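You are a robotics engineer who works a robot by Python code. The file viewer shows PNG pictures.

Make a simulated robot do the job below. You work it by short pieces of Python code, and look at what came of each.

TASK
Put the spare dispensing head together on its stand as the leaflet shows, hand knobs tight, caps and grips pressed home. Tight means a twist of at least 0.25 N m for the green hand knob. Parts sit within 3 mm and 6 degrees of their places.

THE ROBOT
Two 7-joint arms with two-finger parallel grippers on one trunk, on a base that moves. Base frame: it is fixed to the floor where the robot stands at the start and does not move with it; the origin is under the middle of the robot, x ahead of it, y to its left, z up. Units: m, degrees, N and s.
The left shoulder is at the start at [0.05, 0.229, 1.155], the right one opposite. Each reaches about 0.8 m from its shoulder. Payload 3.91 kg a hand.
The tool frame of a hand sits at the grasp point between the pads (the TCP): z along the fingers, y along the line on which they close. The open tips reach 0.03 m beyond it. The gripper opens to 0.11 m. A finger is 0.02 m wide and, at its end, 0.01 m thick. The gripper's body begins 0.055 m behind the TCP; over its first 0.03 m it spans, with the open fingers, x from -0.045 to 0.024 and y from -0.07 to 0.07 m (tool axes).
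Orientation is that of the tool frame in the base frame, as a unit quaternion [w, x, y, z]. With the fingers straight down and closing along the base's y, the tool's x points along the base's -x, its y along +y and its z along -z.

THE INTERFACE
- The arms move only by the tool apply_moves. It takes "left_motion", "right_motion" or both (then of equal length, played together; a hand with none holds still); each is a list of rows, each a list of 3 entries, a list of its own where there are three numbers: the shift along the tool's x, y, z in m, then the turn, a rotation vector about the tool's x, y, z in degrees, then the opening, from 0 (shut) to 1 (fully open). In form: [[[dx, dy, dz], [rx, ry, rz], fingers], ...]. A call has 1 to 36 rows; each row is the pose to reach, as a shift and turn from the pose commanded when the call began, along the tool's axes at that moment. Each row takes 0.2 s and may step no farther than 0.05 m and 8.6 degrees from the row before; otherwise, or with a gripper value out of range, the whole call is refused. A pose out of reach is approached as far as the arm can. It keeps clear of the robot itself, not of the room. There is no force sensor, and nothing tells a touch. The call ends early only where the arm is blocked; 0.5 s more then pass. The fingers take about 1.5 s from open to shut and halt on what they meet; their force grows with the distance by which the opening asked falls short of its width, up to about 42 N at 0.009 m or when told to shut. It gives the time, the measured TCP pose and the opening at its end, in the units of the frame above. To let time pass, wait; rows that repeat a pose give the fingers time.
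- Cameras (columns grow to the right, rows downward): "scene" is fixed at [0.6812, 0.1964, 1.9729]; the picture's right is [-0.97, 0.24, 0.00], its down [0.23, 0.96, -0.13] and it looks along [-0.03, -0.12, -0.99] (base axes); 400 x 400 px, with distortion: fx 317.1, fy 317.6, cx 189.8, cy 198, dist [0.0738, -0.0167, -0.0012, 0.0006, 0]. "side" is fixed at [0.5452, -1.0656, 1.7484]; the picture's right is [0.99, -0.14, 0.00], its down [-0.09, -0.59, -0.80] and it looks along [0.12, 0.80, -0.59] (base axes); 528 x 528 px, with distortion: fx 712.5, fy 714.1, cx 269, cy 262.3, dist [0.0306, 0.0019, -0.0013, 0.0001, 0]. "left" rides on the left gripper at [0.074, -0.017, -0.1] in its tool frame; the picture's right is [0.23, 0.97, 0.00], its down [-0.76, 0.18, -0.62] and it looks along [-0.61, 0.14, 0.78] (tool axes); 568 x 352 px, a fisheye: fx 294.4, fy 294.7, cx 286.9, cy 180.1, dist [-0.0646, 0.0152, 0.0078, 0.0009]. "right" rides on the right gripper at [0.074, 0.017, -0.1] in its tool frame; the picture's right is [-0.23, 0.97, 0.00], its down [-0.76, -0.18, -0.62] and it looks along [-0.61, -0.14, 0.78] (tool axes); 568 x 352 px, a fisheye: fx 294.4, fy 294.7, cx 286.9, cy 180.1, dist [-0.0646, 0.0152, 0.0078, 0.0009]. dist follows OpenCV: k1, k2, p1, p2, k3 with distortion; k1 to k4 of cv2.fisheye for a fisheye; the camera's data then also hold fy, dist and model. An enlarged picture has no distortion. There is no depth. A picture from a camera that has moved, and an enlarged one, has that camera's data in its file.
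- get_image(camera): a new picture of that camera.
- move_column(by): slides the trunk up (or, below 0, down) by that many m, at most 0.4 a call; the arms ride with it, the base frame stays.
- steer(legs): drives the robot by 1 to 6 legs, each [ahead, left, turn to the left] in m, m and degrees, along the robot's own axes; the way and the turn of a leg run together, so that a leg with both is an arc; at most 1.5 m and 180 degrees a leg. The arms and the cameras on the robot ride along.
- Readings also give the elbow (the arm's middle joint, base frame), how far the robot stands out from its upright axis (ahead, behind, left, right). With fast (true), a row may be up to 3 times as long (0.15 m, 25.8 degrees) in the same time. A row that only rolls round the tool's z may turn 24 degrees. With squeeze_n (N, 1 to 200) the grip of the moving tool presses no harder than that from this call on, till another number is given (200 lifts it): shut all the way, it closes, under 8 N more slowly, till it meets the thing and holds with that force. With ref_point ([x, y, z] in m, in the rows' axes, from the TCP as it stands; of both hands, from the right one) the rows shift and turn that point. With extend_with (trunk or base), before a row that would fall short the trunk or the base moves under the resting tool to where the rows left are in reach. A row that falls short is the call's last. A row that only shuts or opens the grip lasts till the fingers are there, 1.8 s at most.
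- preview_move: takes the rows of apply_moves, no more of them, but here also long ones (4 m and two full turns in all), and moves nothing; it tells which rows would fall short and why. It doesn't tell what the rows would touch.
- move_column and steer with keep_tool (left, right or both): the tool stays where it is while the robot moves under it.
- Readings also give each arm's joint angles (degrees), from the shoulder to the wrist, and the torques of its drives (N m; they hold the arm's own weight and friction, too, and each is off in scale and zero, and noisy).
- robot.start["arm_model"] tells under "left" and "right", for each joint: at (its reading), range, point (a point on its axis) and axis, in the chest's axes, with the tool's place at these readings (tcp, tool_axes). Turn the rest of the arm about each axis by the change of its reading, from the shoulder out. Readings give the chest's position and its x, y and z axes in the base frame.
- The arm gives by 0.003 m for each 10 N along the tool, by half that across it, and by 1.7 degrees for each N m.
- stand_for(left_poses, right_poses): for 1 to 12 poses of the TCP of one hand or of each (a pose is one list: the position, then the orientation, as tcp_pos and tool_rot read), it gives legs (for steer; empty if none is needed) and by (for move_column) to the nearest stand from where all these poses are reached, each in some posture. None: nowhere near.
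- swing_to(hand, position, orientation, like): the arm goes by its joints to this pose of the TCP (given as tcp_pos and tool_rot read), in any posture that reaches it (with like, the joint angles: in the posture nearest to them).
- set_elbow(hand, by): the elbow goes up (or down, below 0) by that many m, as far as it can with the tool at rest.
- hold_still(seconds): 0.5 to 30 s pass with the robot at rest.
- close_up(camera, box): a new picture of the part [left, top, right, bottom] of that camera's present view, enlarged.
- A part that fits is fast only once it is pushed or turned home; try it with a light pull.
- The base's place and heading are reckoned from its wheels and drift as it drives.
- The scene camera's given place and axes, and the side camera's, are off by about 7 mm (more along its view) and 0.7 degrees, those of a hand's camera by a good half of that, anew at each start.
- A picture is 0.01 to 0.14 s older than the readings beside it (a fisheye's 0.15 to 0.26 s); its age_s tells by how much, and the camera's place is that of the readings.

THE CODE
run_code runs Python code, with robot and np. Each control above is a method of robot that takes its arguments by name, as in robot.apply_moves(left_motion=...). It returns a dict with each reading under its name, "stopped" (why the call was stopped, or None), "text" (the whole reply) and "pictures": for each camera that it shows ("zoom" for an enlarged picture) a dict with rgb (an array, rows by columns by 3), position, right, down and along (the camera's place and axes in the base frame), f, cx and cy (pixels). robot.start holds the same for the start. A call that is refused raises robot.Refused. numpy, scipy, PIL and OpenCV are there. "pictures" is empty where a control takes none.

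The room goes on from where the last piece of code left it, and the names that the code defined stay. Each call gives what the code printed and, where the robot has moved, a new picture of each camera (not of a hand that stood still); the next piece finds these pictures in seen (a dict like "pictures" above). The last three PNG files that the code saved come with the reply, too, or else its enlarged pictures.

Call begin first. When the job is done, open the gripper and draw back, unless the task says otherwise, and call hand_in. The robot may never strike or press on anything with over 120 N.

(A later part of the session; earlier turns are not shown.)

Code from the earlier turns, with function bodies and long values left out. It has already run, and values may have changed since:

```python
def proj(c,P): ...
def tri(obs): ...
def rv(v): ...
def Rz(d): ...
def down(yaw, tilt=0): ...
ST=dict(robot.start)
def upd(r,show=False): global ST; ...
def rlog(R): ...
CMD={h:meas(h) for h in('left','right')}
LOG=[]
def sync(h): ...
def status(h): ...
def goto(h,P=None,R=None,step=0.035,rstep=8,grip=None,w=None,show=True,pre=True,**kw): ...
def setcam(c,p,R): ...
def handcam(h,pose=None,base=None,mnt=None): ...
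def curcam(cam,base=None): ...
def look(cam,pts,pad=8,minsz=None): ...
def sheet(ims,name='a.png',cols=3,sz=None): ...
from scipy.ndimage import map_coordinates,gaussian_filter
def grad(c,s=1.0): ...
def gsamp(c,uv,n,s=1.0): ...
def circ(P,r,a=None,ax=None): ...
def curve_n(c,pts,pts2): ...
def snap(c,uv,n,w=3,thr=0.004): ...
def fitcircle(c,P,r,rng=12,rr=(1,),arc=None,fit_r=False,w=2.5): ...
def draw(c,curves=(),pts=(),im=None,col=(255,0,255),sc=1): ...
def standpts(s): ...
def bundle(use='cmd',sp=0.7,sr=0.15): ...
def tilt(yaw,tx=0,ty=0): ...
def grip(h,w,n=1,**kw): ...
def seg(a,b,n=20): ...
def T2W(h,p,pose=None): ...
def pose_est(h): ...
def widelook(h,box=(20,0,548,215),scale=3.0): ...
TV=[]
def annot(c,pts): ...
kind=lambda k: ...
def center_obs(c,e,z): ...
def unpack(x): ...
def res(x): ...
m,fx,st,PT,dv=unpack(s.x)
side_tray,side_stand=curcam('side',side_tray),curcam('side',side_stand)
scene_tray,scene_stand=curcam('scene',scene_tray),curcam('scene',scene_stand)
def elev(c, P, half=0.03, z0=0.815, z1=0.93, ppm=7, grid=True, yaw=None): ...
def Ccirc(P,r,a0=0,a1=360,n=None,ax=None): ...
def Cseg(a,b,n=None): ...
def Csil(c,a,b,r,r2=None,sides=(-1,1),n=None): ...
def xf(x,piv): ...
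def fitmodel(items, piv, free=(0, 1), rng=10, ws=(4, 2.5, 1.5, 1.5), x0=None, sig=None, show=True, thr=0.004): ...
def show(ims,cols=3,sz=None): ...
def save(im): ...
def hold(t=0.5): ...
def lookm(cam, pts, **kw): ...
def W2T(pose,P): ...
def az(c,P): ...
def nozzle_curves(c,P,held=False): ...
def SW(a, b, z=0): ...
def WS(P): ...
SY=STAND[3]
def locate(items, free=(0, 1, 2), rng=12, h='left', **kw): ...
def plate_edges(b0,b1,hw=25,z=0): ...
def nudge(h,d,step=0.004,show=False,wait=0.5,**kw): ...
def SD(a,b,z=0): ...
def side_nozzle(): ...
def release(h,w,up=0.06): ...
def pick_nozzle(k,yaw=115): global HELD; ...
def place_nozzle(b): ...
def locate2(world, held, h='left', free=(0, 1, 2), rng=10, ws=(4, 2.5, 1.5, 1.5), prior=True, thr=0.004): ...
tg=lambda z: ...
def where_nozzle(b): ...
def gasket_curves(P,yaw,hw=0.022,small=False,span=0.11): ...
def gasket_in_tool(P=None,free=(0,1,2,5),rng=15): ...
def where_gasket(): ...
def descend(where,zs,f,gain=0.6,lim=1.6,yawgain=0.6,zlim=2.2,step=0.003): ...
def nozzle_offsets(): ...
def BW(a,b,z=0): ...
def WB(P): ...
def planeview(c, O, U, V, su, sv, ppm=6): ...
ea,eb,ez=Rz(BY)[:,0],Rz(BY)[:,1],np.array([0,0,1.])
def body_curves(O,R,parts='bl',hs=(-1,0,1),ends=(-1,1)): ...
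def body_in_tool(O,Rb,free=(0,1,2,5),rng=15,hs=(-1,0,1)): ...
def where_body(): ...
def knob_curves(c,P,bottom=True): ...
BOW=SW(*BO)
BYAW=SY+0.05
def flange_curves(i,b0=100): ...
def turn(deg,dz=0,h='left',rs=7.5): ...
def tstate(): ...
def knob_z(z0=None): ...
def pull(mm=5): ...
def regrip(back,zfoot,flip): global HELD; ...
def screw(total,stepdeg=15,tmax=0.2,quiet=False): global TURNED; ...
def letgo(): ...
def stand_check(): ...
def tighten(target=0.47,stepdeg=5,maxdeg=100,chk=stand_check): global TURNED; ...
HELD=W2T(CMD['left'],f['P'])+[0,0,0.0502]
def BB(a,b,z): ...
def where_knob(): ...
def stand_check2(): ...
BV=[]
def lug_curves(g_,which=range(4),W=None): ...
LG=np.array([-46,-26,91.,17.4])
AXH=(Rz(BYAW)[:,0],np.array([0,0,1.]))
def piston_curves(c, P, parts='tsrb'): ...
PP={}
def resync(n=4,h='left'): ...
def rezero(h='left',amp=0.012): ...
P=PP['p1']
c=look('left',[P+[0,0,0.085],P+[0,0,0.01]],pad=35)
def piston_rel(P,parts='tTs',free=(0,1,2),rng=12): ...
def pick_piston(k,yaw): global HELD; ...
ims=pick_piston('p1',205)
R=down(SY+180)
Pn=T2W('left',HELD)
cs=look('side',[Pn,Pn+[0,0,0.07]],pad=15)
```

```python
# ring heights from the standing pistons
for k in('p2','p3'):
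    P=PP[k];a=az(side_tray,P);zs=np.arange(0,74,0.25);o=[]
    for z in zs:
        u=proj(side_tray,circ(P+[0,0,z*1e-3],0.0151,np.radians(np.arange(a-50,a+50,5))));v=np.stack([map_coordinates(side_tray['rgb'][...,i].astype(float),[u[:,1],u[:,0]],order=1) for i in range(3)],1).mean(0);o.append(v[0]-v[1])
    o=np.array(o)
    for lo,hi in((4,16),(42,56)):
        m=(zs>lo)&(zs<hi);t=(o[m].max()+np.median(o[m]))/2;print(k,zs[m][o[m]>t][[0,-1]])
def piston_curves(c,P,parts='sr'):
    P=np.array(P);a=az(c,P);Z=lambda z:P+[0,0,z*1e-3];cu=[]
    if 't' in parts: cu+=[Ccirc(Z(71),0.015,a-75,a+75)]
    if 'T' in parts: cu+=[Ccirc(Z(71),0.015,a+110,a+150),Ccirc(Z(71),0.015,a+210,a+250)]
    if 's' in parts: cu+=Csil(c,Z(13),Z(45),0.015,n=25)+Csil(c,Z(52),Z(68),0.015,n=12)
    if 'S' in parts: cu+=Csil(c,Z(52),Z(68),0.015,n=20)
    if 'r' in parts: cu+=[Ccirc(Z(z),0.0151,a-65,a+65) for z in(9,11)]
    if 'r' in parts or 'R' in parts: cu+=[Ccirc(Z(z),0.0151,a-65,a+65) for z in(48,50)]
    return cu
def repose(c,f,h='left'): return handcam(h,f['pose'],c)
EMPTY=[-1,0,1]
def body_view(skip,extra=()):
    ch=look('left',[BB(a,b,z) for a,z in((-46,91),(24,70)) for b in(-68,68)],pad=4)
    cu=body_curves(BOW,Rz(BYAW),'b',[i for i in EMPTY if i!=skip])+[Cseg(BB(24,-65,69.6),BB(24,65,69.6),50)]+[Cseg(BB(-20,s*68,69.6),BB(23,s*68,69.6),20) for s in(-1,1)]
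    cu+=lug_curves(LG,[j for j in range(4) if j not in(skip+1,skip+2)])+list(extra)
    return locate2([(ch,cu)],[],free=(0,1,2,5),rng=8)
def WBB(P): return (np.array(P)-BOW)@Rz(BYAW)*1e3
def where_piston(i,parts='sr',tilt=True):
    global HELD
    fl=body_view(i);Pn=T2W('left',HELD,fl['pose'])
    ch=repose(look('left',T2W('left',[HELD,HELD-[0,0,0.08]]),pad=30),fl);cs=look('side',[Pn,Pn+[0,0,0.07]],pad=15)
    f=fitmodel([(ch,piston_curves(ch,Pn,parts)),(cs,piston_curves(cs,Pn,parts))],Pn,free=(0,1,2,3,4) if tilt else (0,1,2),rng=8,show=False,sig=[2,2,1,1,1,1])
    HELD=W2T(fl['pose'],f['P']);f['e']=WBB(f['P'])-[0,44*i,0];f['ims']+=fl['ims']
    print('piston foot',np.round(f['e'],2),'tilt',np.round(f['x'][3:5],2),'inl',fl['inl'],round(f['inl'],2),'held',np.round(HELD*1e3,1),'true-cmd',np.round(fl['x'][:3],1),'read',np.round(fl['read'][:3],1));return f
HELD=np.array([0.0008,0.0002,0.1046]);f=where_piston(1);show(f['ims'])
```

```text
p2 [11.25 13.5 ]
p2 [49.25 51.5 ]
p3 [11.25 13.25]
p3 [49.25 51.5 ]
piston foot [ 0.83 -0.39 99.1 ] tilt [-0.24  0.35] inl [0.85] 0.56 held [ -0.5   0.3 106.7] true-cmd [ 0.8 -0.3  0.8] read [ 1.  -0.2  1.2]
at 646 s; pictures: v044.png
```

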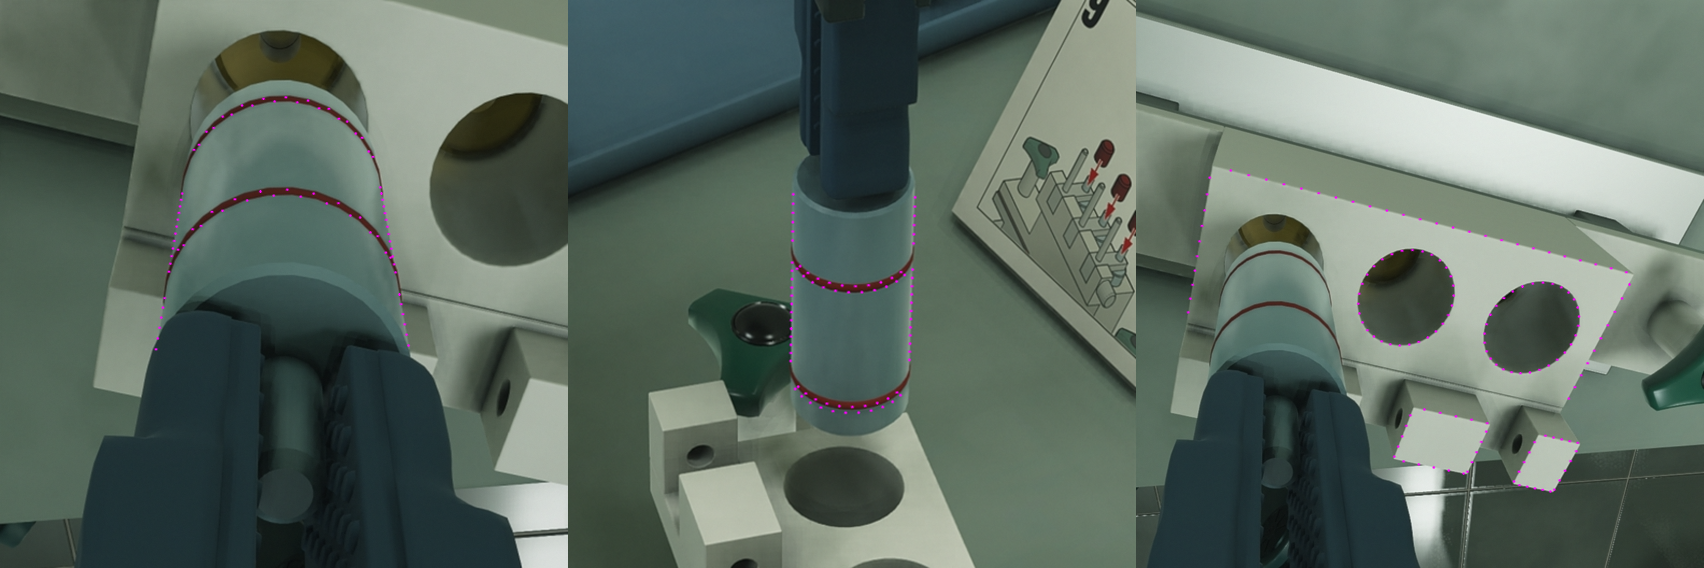

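```python
def piston_curves(c,P,parts='sr'):
    P=np.array(P);a=az(c,P);Z=lambda z:P+[0,0,z*1e-3];cu=[]
    if 's' in parts: cu+=Csil(c,Z(15),Z(47),0.015,n=25)+Csil(c,Z(53),Z(68),0.015,n=12)
    if 'S' in parts: cu+=Csil(c,Z(53),Z(68),0.015,n=20)
    if 'r' in parts: cu+=[Ccirc(Z(z),0.0151,a-65,a+65) for z in(11.15,13.5)]
    if 'r' in parts or 'R' in parts: cu+=[Ccirc(Z(z),0.0151,a-65,a+65) for z in(49.15,51.55)]
    return cu
def cmdz(): return WBB(T2W('left',HELD))[2]
def descend2(where,zs,f,gain=0.6,lim=1.6,zlim=2.0,step=0.003,yawgain=0.7):
    for z in zs:
        e=f['e'];ax=T2W('left',HELD)+SD(-gain*e[0],-gain*e[1],z-cmdz())
        Rn=Rz(-yawgain*f['dy'])@CMD['left'][1] if abs(f.get('dy',0))>0.15 else CMD['left'][1]
        goto('left',ax-Rn@HELD,Rn,step=step,show=False,pre=False);hold()
        f=where()
        if np.abs(f['e'][:2]).max()>lim or f['e'][2]-z>zlim: print('HALT');return f,False
    return f,True
def centre(where,f,z,tol=0.4,n=5,lim=3):
    for i in range(n):
        if np.abs(f['e'][:2]).max()<tol and abs(f['e'][2]-z)<1.2 and abs(f.get('dy',0))<0.4: return f,True
        f,ok=descend2(where,[z],f,lim=lim,zlim=3)
        if not ok: return f,False
    return f,np.abs(f['e'][:2]).max()<tol*1.5
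HELD=np.array([0.0,0.0002,0.1046]);wp=lambda:where_piston(1)
f=wp();f,ok=descend2(wp,[76],f,lim=3,step=0.006);f,ok=centre(wp,f,72.5);print(ok);show(f['ims'])
```

```text
piston foot [ 1.18 -0.26 97.87] tilt [-0.16  0.11] inl [0.85] 0.66 held [ -0.2   0.1 107.9] true-cmd [ 0.8 -0.3  0.8] read [ 1.  -0.2  1.2]
piston foot [ 0.47 -0.38 77.1 ] tilt [-0.15  0.11] inl [0.85] 0.76 held [ -0.2   0.1 107.8] true-cmd [ 0.8 -0.6  1. ] read [ 0.1 -0.2  2.3]
piston foot [ 0.04  0.41 74.08] tilt [-0.15  0.04] inl [0.85] 0.71 held [ -0.1   0.1 107.8] true-cmd [ 0.6 -0.   1.6] read [ 0.1 -0.5  1.9]
piston foot [-0.33 -0.58 73.89] tilt [-0.14  0.09] inl [0.83] 0.88 held [ -0.1   0.1 107.9] true-cmd [ 0.3 -0.8  1.5] read [ 0.5 -0.5  0.7]
piston foot [ 0.1   0.23 74.77] tilt [-0.17  0.09] inl [0.84] 0.73 held [ -0.1   0.1 107.7] true-cmd [ 0.5 -0.3  2.1] read [0.7 0.3 2.6]
piston foot [-0.18 -0.68 74.37] tilt [-0.14  0.09] inl [0.84] 0.81 held [ -0.2   0.1 107.9] true-cmd [ 0.4 -1.1  2. ] read [ 0.1 -0.3  2.4]
piston foot [ 0.32  0.29 73.72] tilt [-0.15  0.09] inl [0.84] 0.71 held [ -0.1   0.1 107.8] true-cmd [ 0.7 -0.5  1.1] read [0.1 0.1 1.5]
True
at 653 s; pictures: scene, left, side, v045.png
```

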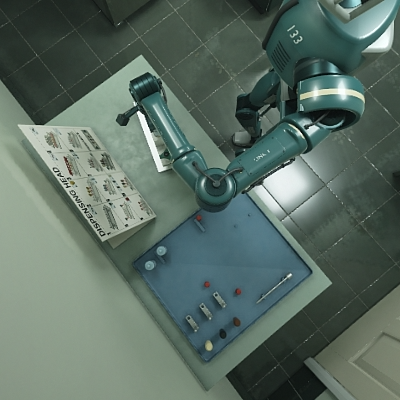

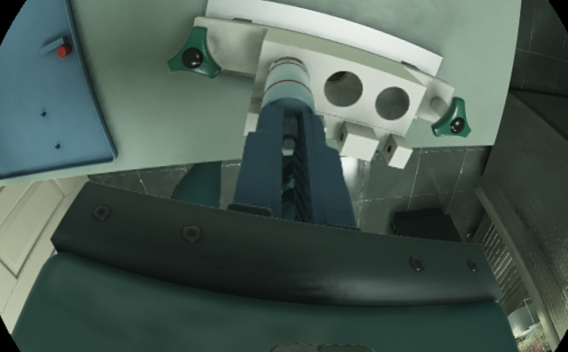

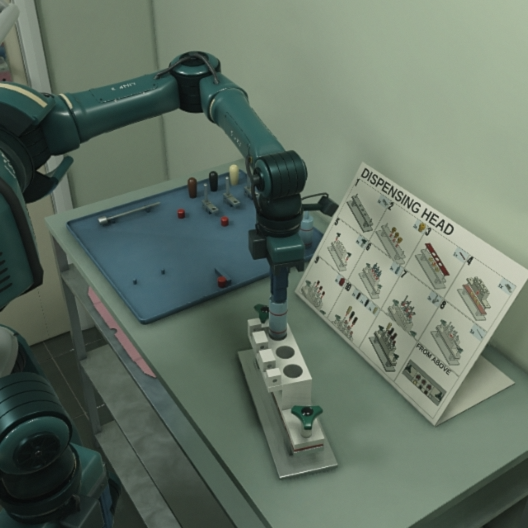

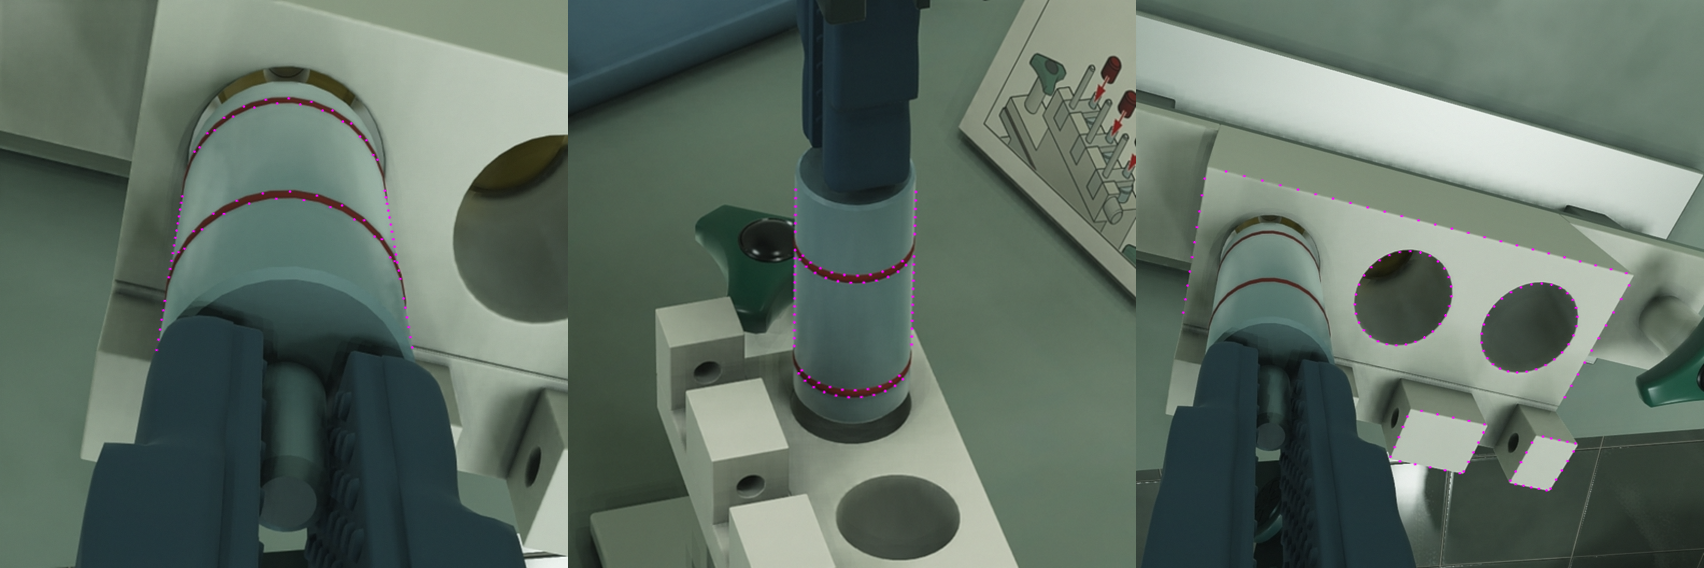

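```python
def insert_piston(i,f):
    f,ok=descend2(lambda:where_piston(i),[70,67,63],f,gain=0.5,lim=1.3,zlim=3,step=0.002)
    if not ok: return f,False
    f,ok=descend2(lambda:where_piston(i,'SR',False),[56,45,30],f,gain=0.3,lim=1.3,zlim=3,step=0.003)
    if not ok: return f,False
    for z in(18,12,9,6.5):
        nudge('left',[0,0,(z-cmdz())*1e-3],step=0.003);fl=body_view(i);zt=WBB(T2W('left',HELD,fl['pose']))[2];print(z,round(zt,1),fl['inl'],ST['left_joint torques'])
        if zt-z>3: break
    return fl,zt<10.5
f,ok=insert_piston(1,f);print(ok);show(f['ims']+[look('side',[BB(0,44,80)])])
```

```text
piston foot [-0.58  0.7  71.36] tilt [-0.14  0.12] inl [0.83] 0.75 held [ -0.1   0.1 107.7] true-cmd [-0.1 -0.1  1.3] read [-0.7  0.1  1.5]
piston foot [-0.01 -1.17 69.24] tilt [-0.14  0.09] inl [0.84] 0.74 held [ -0.1   0.1 107.8] true-cmd [ 0.4 -1.6  2.3] read [ 0.1 -1.5  2.8]
piston foot [-0.56 -0.04 64.76] tilt [-0.13  0.08] inl [0.82] 0.73 held [ -0.1   0.1 107.7] true-cmd [-0.3 -1.1  1.7] read [-0.9 -1.   1.4]
piston foot [-0.21  0.73 57.48] tilt [0. 0.] inl [0.76] 0.61 held [ -0.1  -0.1 107.8] true-cmd [-0.2 -0.4  1.6] read [-1.9  0.3  0.6]
piston foot [ 0.48  0.79 46.32] tilt [0. 0.] inl [0.78] 0.7 held [  0.1  -0.2 107.8] true-cmd [ 0.4 -0.   1.3] read [ 0.  -0.2  2. ]
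piston foot [ 0.48  0.71 32.07] tilt [0. 0.] inl [0.77] 0.74 held [  0.1  -0.1 107.7] true-cmd [0.4 0.2 2. ] read [0.4 0.4 2.2]
18 19.6 [0.74] [14.5, 0.03, 6.0, 0.01, -0.06, -0.01, 0.05]
12 12.9 [0.76] [14.05, 0.04, 5.87, 0.34, -0.11, 0.01, 0.05]
9 10.2 [0.73] [14.13, -0.21, 5.66, 0.42, -0.11, 0.09, 0.02]
6.5 8.7 [0.74] [12.84, -0.12, 4.74, 0.12, -0.14, -0.13, 0.04]
True
at 669 s; pictures: scene, left, side, v046.png
```

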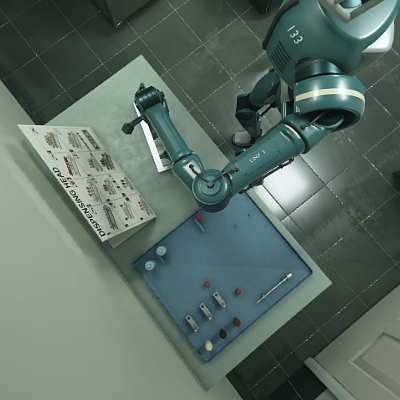

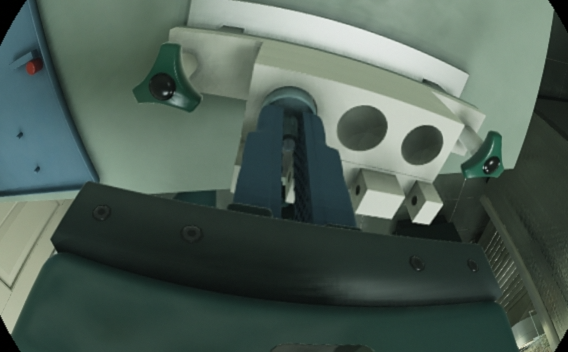

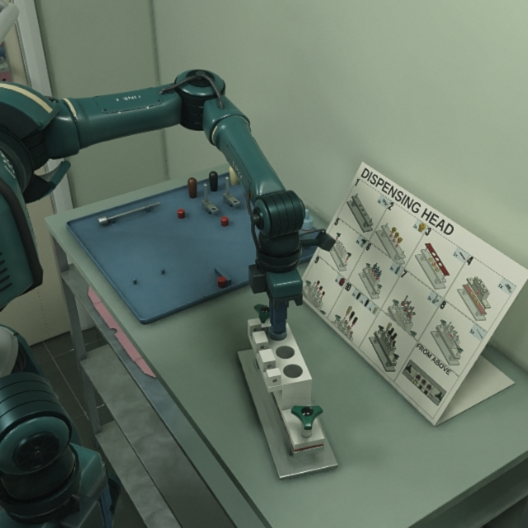

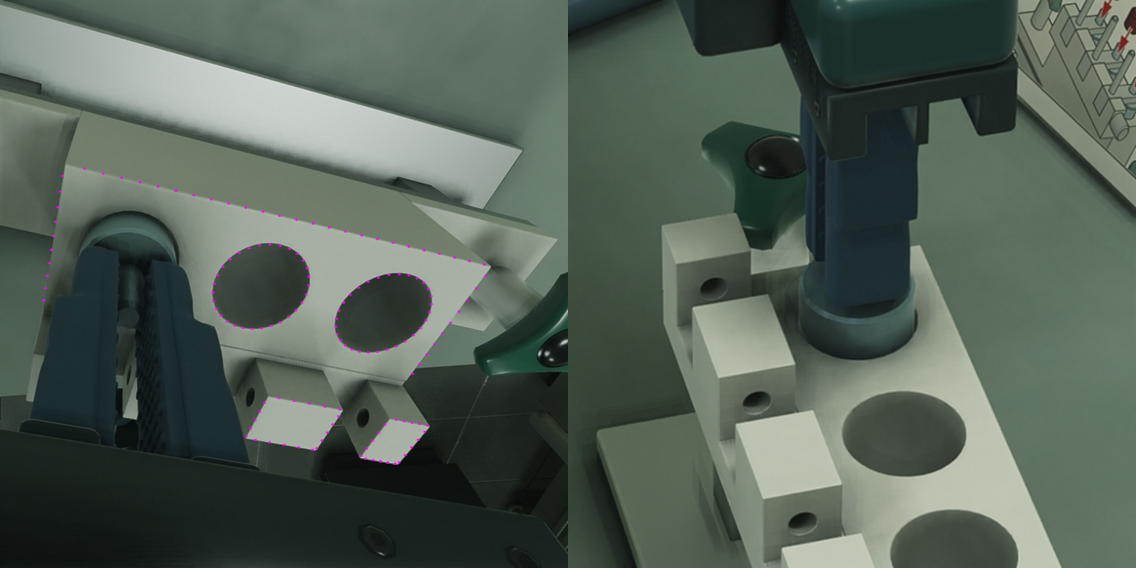

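```python
def piston_rel(P,parts='sr',free=(0,1,2),rng=14):
    c=look('left',[P+[0,0,0.085],P+[0,0,0.0]],pad=25);f=fitmodel([(c,piston_curves(c,P,parts))],P+[0,0,0.04],free=free,rng=rng,show=False,sig=[3,3,1,1,1,1])
    f['t']=W2T(CMD['left'],f['T'](P));print('piston foot in tool',np.round(f['t']*1e3,2),round(f['inl'],2));return f
def fetch_piston(k):
    P=PP[k];goto('left',[0.68,0.02,1.09],down(230),grip=0.03/0.11,show=False);goto('left',[0.72,0.19,1.03],down(290),show=False)
    goto('left',[P[0],P[1],0.99],down(295),show=False);goto('left',[P[0],P[1],0.958],step=0.012,show=False);hold();resync(5);goto('left',[P[0],P[1],0.958],down(295));hold()
    ims=pick_piston(k,295)
    goto('left',[P[0],P[1],1.04],step=0.012,show=False);goto('left',[0.70,0.17,1.09],down(270),step=0.02,show=False);goto('left',[0.68,0.0,1.11],down(220),step=0.02,show=False)
    return ims
nudge('left',[0,0,0.001]);release('left',0.025,0.08);EMPTY=[-1,0]
ims=fetch_piston('p2')
R=down(SY+180);goto('left',BB(0,0,122)-R@HELD,R,step=0.02);goto('left',BB(0,0,90)-R@HELD,R,step=0.01);hold()
wp=lambda:where_piston(0);f=wp();show(ims+f['ims'])
```

```text
resync [0.5 0.2 2. ] [ 0.08 -0.13 -0.11]
left P[0.7855 0.1946 0.9583] dP(mm)[-0.8 -2.   0.3] dR[ 0.19 -0.12 -0.09] w=0.0298 q=[83.0, 72.2, -102.5, 68.1, -84.9, 71.5, 125.7]
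piston foot in tool [  0.99   0.28 134.09] 0.75
piston foot in tool [ -0.12   0.47 105.26] 0.77
w 0.0078
piston foot in tool [ -0.29   0.2  105.33] 0.71
left P[ 0.708  -0.2303  1.1068] dP(mm)[ 0.7 -0.8  1.7] dR[-0.12  0.11  0.11] w=0.0077 q=[93.4, 33.5, -88.4, 94.2, -86.8, 93.2, 82.9]
left P[ 0.7078 -0.2308  1.0737] dP(mm)[ 0.5 -1.3  0.6] dR[-0.11 -0.01  0.11] w=0.0077 q=[91.1, 33.4, -91.2, 94.5, -89.1, 89.3, 83.1]
piston foot [ 0.56 -1.78 92.12] tilt [-0.13  0.2 ] inl [0.91] 0.86 held [ -0.3   0.1 104.7] true-cmd [ 0.8 -1.7  1.5] read [ 0.4 -1.3  0.6]
at 700 s; pictures: scene, left, side, v047.png
```

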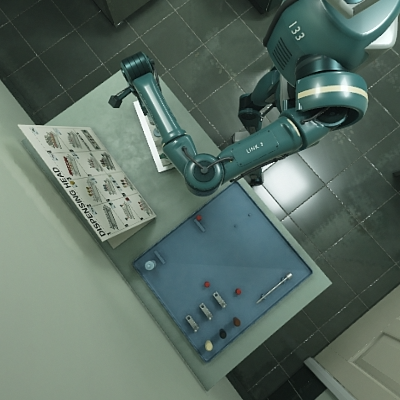

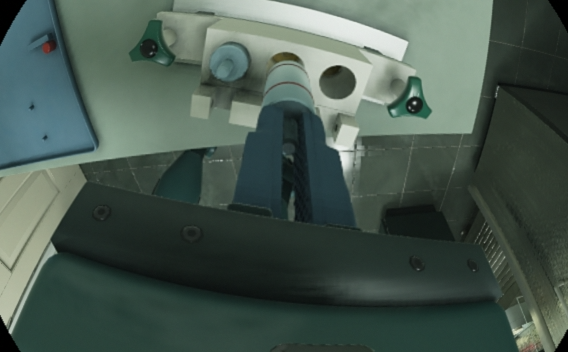

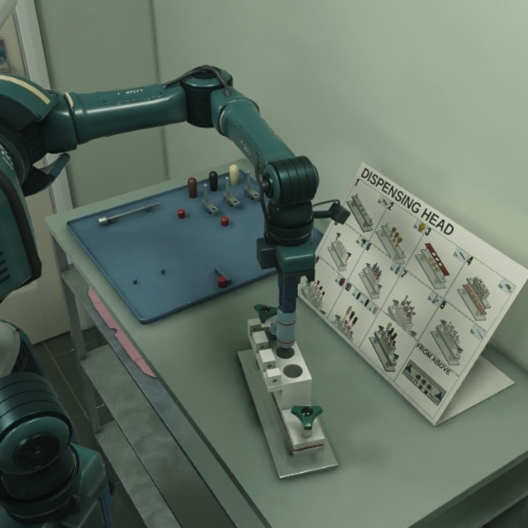

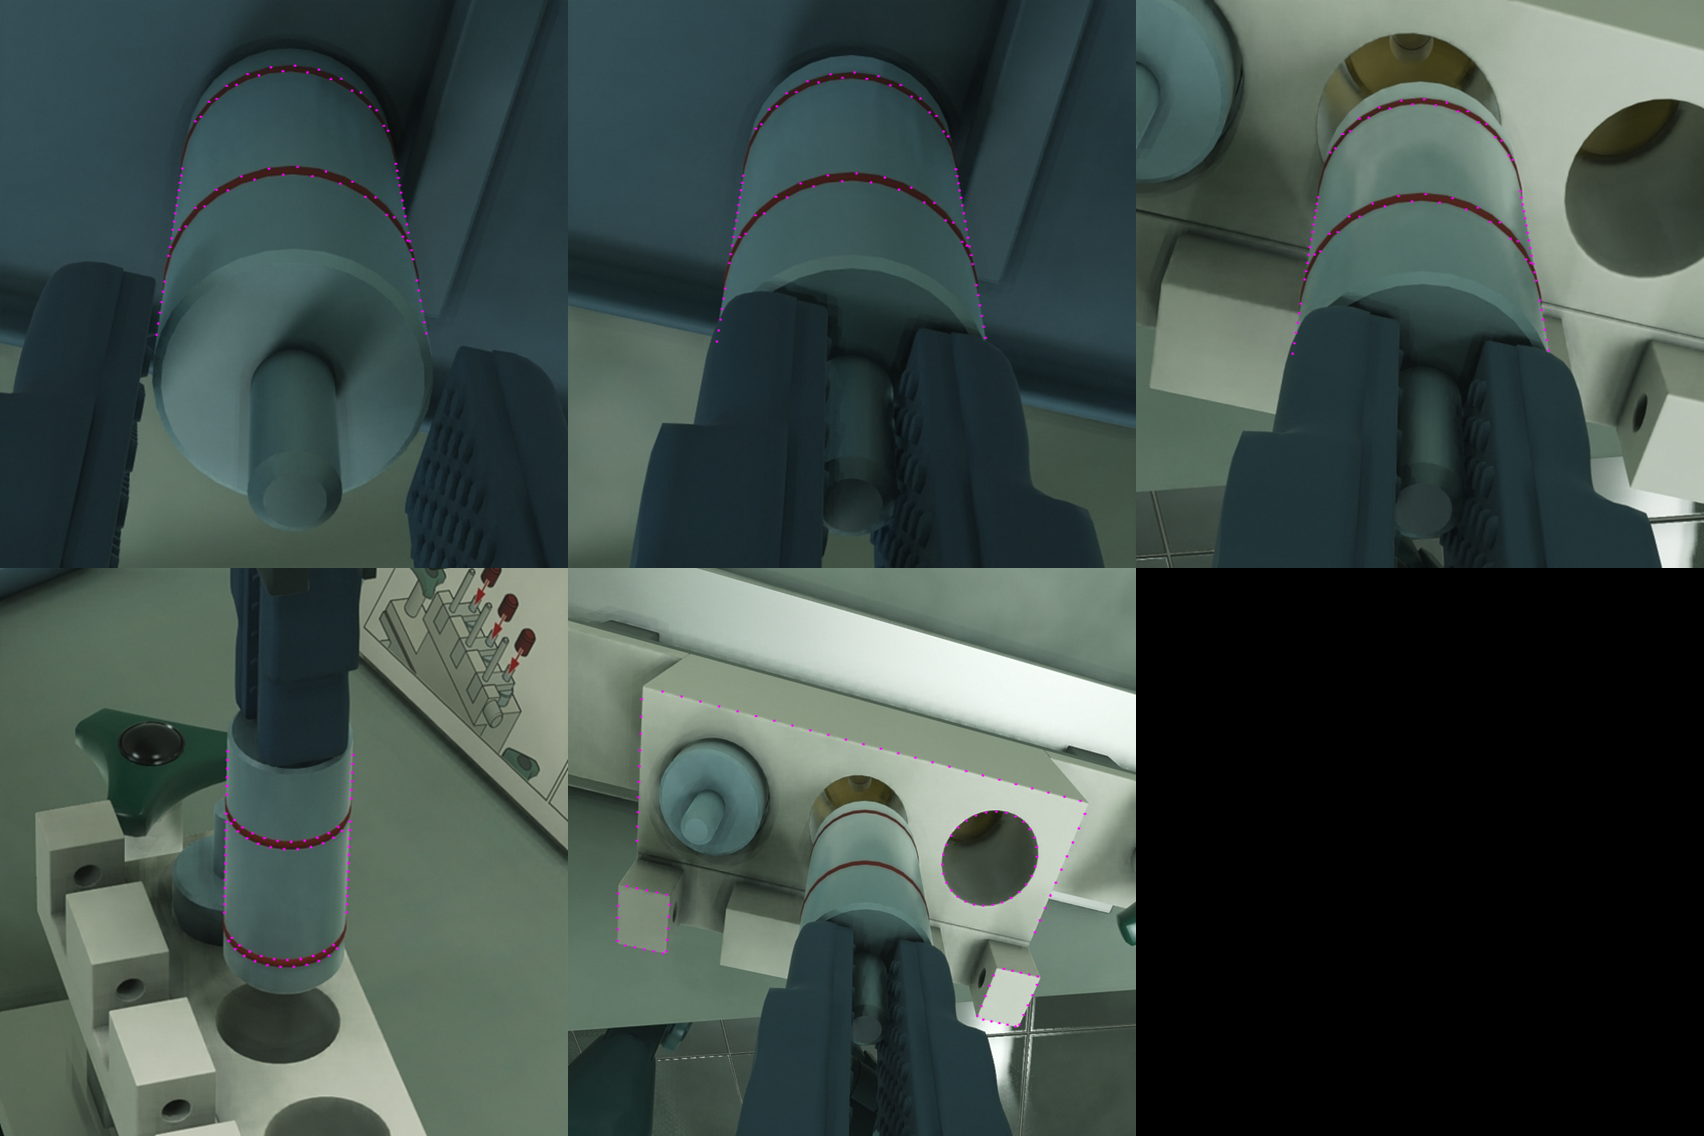

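```python
f,ok=descend2(wp,[76],f,lim=3,step=0.006);f,ok=centre(wp,f,72.5,tol=0.45,n=4);print(ok)
if ok: f,ok=insert_piston(0,f);print(ok)
show(f['ims'][-1:]+[look('side',[BB(0,0,80)])])
```

```text
piston foot [ 0.12  0.54 77.17] tilt [-0.19  0.19] inl [0.91] 0.83 held [ -0.3   0.  104.6] true-cmd [ 0.5 -0.5  1.1] read [ 1.2 -0.6  0.7]
piston foot [ 0.04  0.07 73.65] tilt [-0.18  0.15] inl [0.92] 0.81 held [ -0.3   0.  104.8] true-cmd [ 0.6 -0.7  1.3] read [ 0.3 -0.2  1.9]
True
piston foot [ 0.41 -0.94 71.61] tilt [-0.16  0.17] inl [0.92] 0.8 held [ -0.3   0.  104.7] true-cmd [ 1.1 -1.6  1.5] read [-0.1 -1.7  0.7]
piston foot [ 0.45  0.05 68.11] tilt [-0.17  0.18] inl [0.92] 0.82 held [ -0.3   0.  104.7] true-cmd [ 1.2 -1.1  1.1] read [ 1.8 -1.4  0.7]
piston foot [ 0.11  0.66 64.19] tilt [-0.26  0.15] inl [0.92] 0.78 held [ -0.3   0.  104.7] true-cmd [ 1.  -0.3  1.2] read [ 1.3 -0.9  1.8]
piston foot [ 0.29  0.85 57.65] tilt [0. 0.] inl [0.9] 0.57 held [ -0.   -0.1 104.5] true-cmd [ 1.  -0.1  1.5] read [ 0.5 -0.5  1.6]
piston foot [ 0.42  0.1  46.45] tilt [0. 0.] inl [0.92] 0.8 held [  0.1  -0.2 104.2] true-cmd [ 1.1 -0.8  1.1] read [ 2.  -0.1  1.1]
piston foot [-0.06  0.64 30.33] tilt [0. 0.] inl [0.89] 0.8 held [ -0.1  -0.1 104.7] true-cmd [ 0.9 -0.1  0.9] read [ 1.5 -0.   1.7]
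18 19.1 [0.88] [14.08, 0.83, 5.54, 0.92, 0.11, 0.25, 0.03]
12 12.9 [0.87] [14.85, 0.03, 5.69, 0.71, -0.13, -0.04, 0.03]
9 9.3 [0.87] [14.88, 0.26, 5.58, 0.54, -0.1, -0.02, 0.02]
6.5 8.8 [0.88] [13.23, 0.18, 4.73, 0.53, -0.19, -0.19, 0.01]
True
at 720 s; pictures: scene, left, side, v048.png
```

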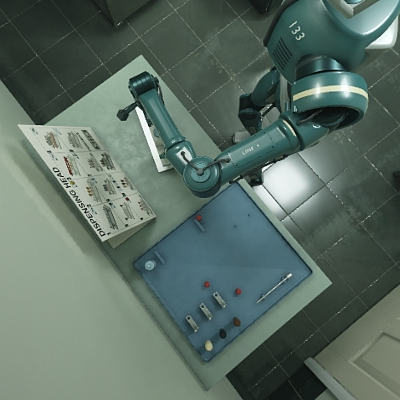

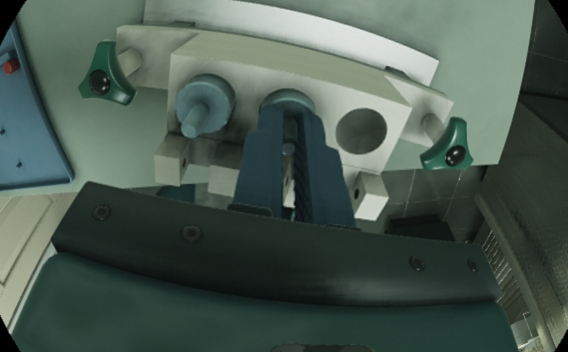

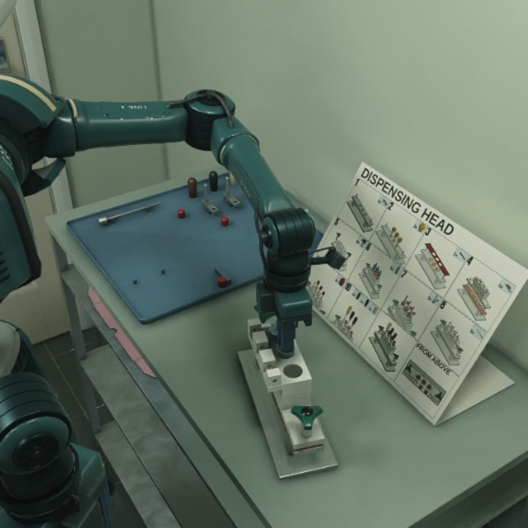

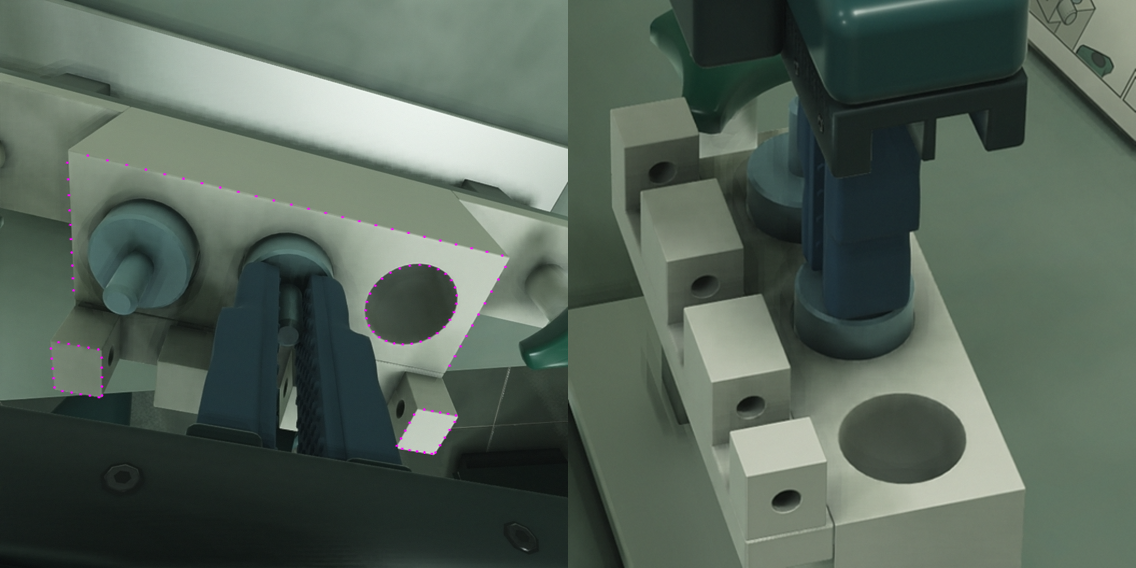

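```python
nudge('left',[0,0,0.001]);release('left',0.025,0.08);EMPTY=[-1]
upd(robot.move_column(by=-0.04,keep_tool='left'));print(status('left'),ST['chest position'])
ims=fetch_piston('p3')
R=down(SY+180);goto('left',BB(0,-44,124)-R@HELD,R,step=0.02);goto('left',BB(0,-44,90)-R@HELD,R,step=0.01);hold()
wp=lambda:where_piston(-1);f=wp();show(ims[1:]+f['ims'],cols=4,sz=420)
```

```text
left P[ 0.7078 -0.2293  1.0726] dP(mm)[ 1.7 -0.3  2.6] dR[-0.11 -0.12  0.22] w=0.0250 q=[94.9, 33.5, -89.5, 94.2, -85.7, 92.8, 82.9] [0.2095, -0.2277, 1.2231]
resync [ 1.1 -0.2  2.5] [-0.    0.07 -0.  ]
left P[0.8339 0.2334 0.9571] dP(mm)[-0.4 -0.7 -0.9] dR[ 0.06  0.1  -0.09] w=0.0297 q=[81.2, 62.5, -92.4, 43.5, -85.4, 80.2, 111.0]
piston foot in tool [  0.6    0.67 133.62] 0.8
piston foot in tool [  0.44   1.34 104.79] 0.77
piston foot in tool [  0.49  -0.19 105.07] 0.82
w 0.0077
piston foot in tool [  0.22  -0.08 104.44] 0.74
left P[ 0.7128 -0.2736  1.105 ] dP(mm)[ 1.  -0.  -1.2] dR[-0.11 -0.01 -0.01] w=0.0077 q=[95.4, 24.9, -84.6, 85.9, -85.7, 97.9, 83.3]
left P[ 0.7134 -0.2753  1.0708] dP(mm)[ 1.6 -1.7 -1.4] dR[ 0.01 -0.11  0.11] w=0.0077 q=[92.2, 25.4, -86.3, 87.1, -88.4, 94.7, 83.7]
piston foot [ 0.86 -0.93 89.29] tilt [-0.15 -0.22] inl [0.89] 0.57 held [  0.3   0.  104.2] true-cmd [ 0.7 -0.6 -0.9] read [ 1.5 -1.8 -1.3]
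at 754 s; pictures: scene, right, left, side, v049.png
```

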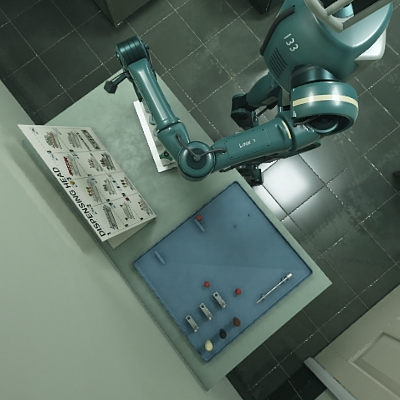

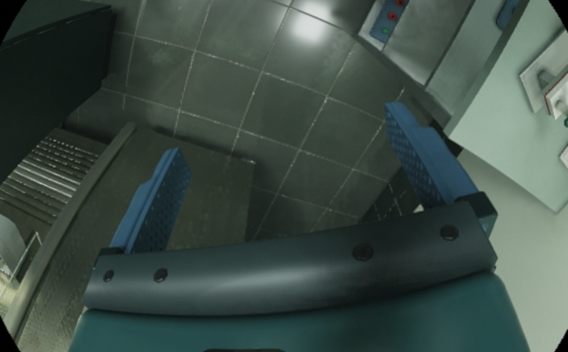

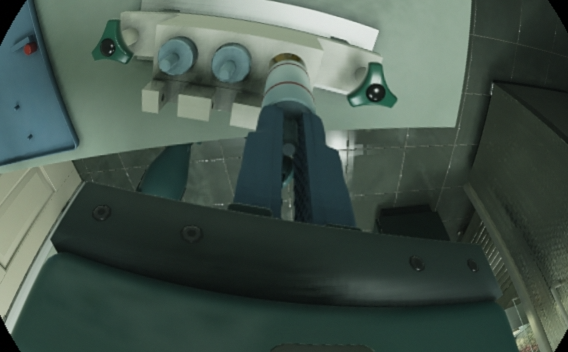

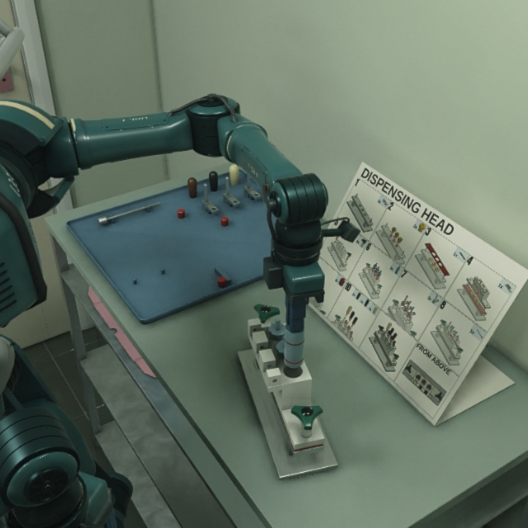

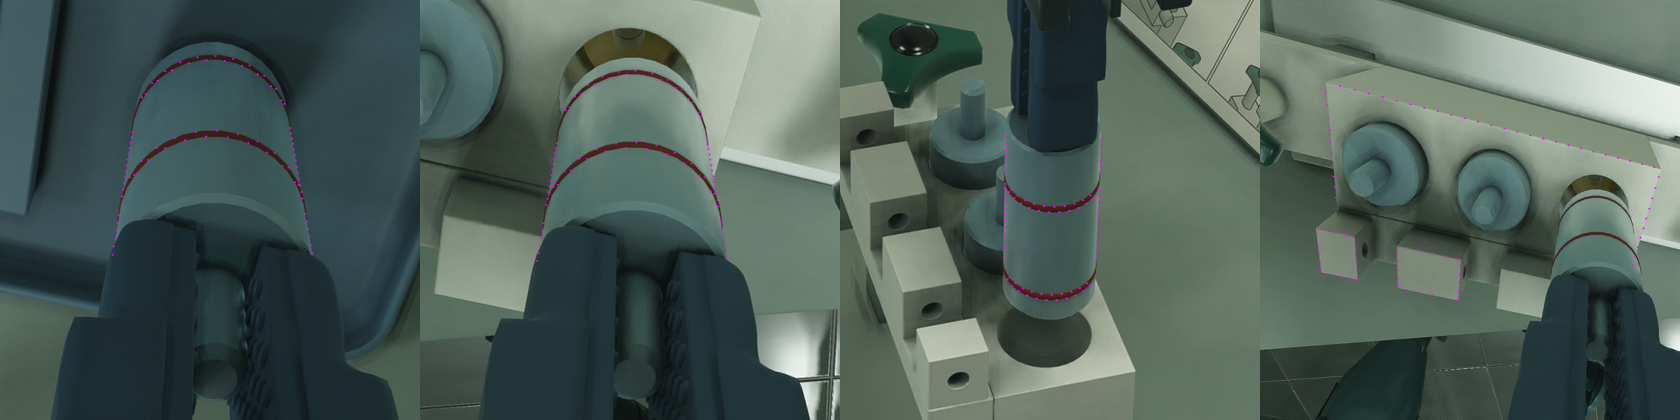

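```python
f,ok=descend2(wp,[76],f,lim=3,step=0.006);f,ok=centre(wp,f,72.5,tol=0.45,n=4);print(ok)
if ok: f,ok=insert_piston(-1,f);print(ok)
if ok:
    nudge('left',[0,0,0.001]);release('left',0.025,0.08);EMPTY=[]
    goto('left',[0.66,0.02,1.07],down(200),show=False)
show([look('side',[BB(0,0,80)],minsz=110),look('side',[PT['l1h'],PT['l3t']],pad=15),look('scene',[PT['l1h'],PT['l3t']],pad=10)])
```

```text
piston foot [ 1.16 -1.44 75.29] tilt [-0.3  -0.54] inl [0.86] 0.61 held [  0.5   0.2 104.1] true-cmd [ 1.5 -1.5 -0.8] read [ 0.8 -1.4 -0. ]
piston foot [ 0.82 -0.05 72.15] tilt [-0.09 -0.22] inl [0.88] 0.66 held [  0.3   0.  104.2] true-cmd [ 1.9 -1.  -0.3] read [ 1.4 -0.  -0.6]
piston foot [-0.11  0.2  71.94] tilt [-0.13 -0.24] inl [0.86] 0.62 held [  0.4   0.1 104.1] true-cmd [ 1.5 -0.9 -0.6] read [ 0.7 -0.1 -1.6]
True
piston foot [ 0.03  0.34 69.16] tilt [-0.09 -0.22] inl [0.88] 0.66 held [  0.3   0.  104.1] true-cmd [ 1.5 -0.6 -0.8] read [ 1.  -1.1 -0.7]
piston foot [ 0.53  0.05 66.56] tilt [-0.09 -0.21] inl [0.84] 0.66 held [  0.4   0.  104.1] true-cmd [ 2.  -0.7 -0.5] read [ 1.7 -1.4 -1.1]
piston foot [ 0.28  0.28 62.7 ] tilt [-0.18 -0.15] inl [0.89] 0.62 held [  0.4   0.1 103.9] true-cmd [ 2.  -0.3 -0.5] read [ 1.9 -0.1  0.1]
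piston foot [-0.33  0.45 55.3 ] tilt [0. 0.] inl [0.86] 0.59 held [  0.2  -0.1 104. ] true-cmd [ 1.7 -0.4 -0.5] read [ 1.6 -0.7 -0.5]
piston foot [-0.57 -0.26 43.41] tilt [0. 0.] inl [0.84] 0.59 held [  0.2  -0.2 104.1] true-cmd [ 1.4 -1.  -1.6] read [ 1.4 -0.8 -1.1]
piston foot [ 0.12  0.52 27.75] tilt [0. 0.] inl [0.8] 0.59 held [  0.2  -0.1 103.9] true-cmd [ 1.8 -0.3 -2.4] read [ 1.2  0.8 -1.7]
18 17.2 [0.82] [15.55, 0.73, 5.64, 0.66, -0.14, 0.01, 0.02]
12 10.2 [0.81] [15.5, 0.59, 6.02, 0.66, -0.1, -0.02, 0.0]
9 8.8 [0.82] [14.35, -0.11, 4.96, 0.66, -0.06, -0.03, 0.04]
6.5 8.7 [0.83] [11.74, -0.25, 3.31, 0.52, -0.12, -0.2, 0.02]
True
at 781 s; pictures: scene, left, side, v050.png
```

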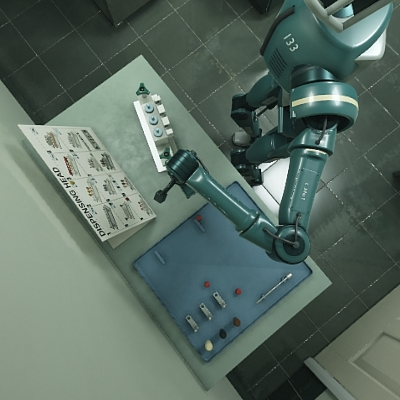

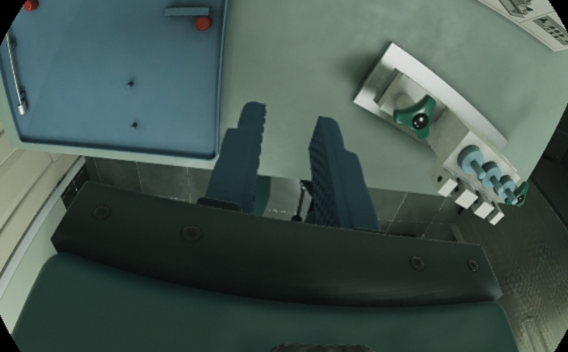

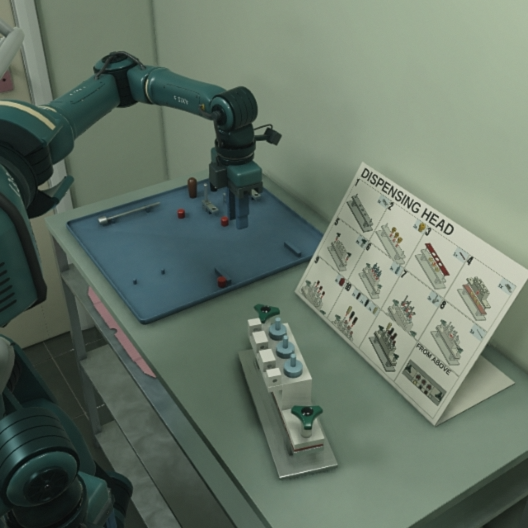

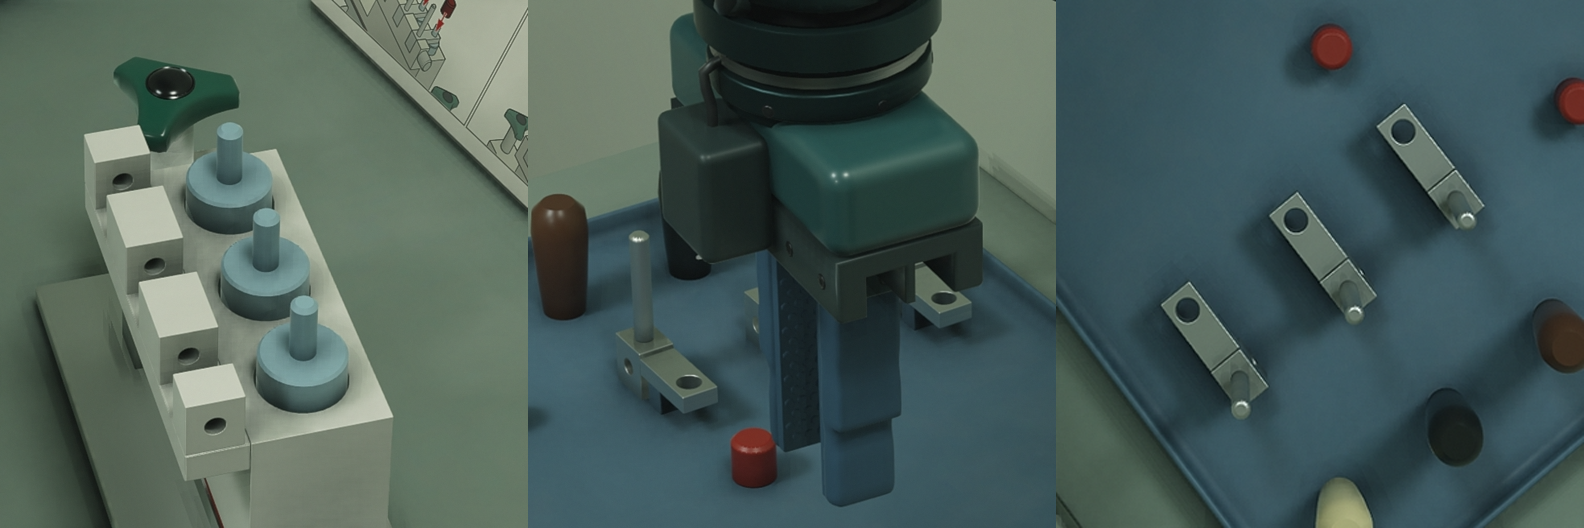

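```python
LV={}
for k in('l1','l2','l3'):
    d=PT[k+'h']-PT[k+'t'];yaw=np.degrees(np.arctan2(d[1],d[0]));O=PT[k+'h']-Rz(yaw)[:,0]*0.036;O[2]=0.8249;LV[k]=(O,yaw);print(k,O,yaw,np.linalg.norm(d[:2]))
O,yaw=LV['l1'];ea,eb=Rz(yaw)[:,0],Rz(yaw)[:,1]
ims=[planeview(c,O+ez*0.0196,ea,eb,(-20,55),(-15,15),ppm=8) for c in(scene_tray,TV[1],TV[4])]
im2=[planeview(c,O+eb*s*0.008,ea*-s,ez,(-55,20) if s>0 else (-20,55),(-5,40),ppm=8) for c,s in((side_tray,-1),(TV[4],-1))]
save(np.hstack([np.vstack(ims),np.vstack(im2)]))
for n,a,b in [('pin head',(255,423),(961,581)),('tip',(600,317),(765,746))]:
    print(n,tri([(side_tray,a),(scene_tray,b)]))
PH=tri([(side_tray,(255,423)),(scene_tray,(961,581))])[0];d=PT['pintip']-PH;PY=np.degrees(np.arctan2(d[1],d[0]));print(PY,np.linalg.norm(d))
ep,eq=Rz(PY)[:,0],Rz(PY)[:,1]
save(np.vstack([planeview(scene_tray,PH,ep,eq,(-20,165),(-15,15),ppm=8),planeview(TV[4],PH,ep,eq,(-20,165),(-15,15),ppm=8),planeview(side_tray,PH,ep,ez,(-20,165),(-20,15),ppm=8)]))
```

```text
l1 [0.6262 0.4194 0.8249] -65.72795698914963 0.03579359626902769
l2 [0.6806 0.4445 0.8249] -65.3948272455358 0.03587943020886741
l3 [0.7352 0.4696 0.8249] -65.67251560714092 0.035994750476541756
pin head (array([0.3793, 0.3838, 0.8373]), [0.0003, 0.0003])
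tip (array([0.5146, 0.4465, 0.836 ]), [0.0002, 0.0002])
24.84753144939121 0.14904349424272942
at 781 s; pictures: v051.png, v052.png
```

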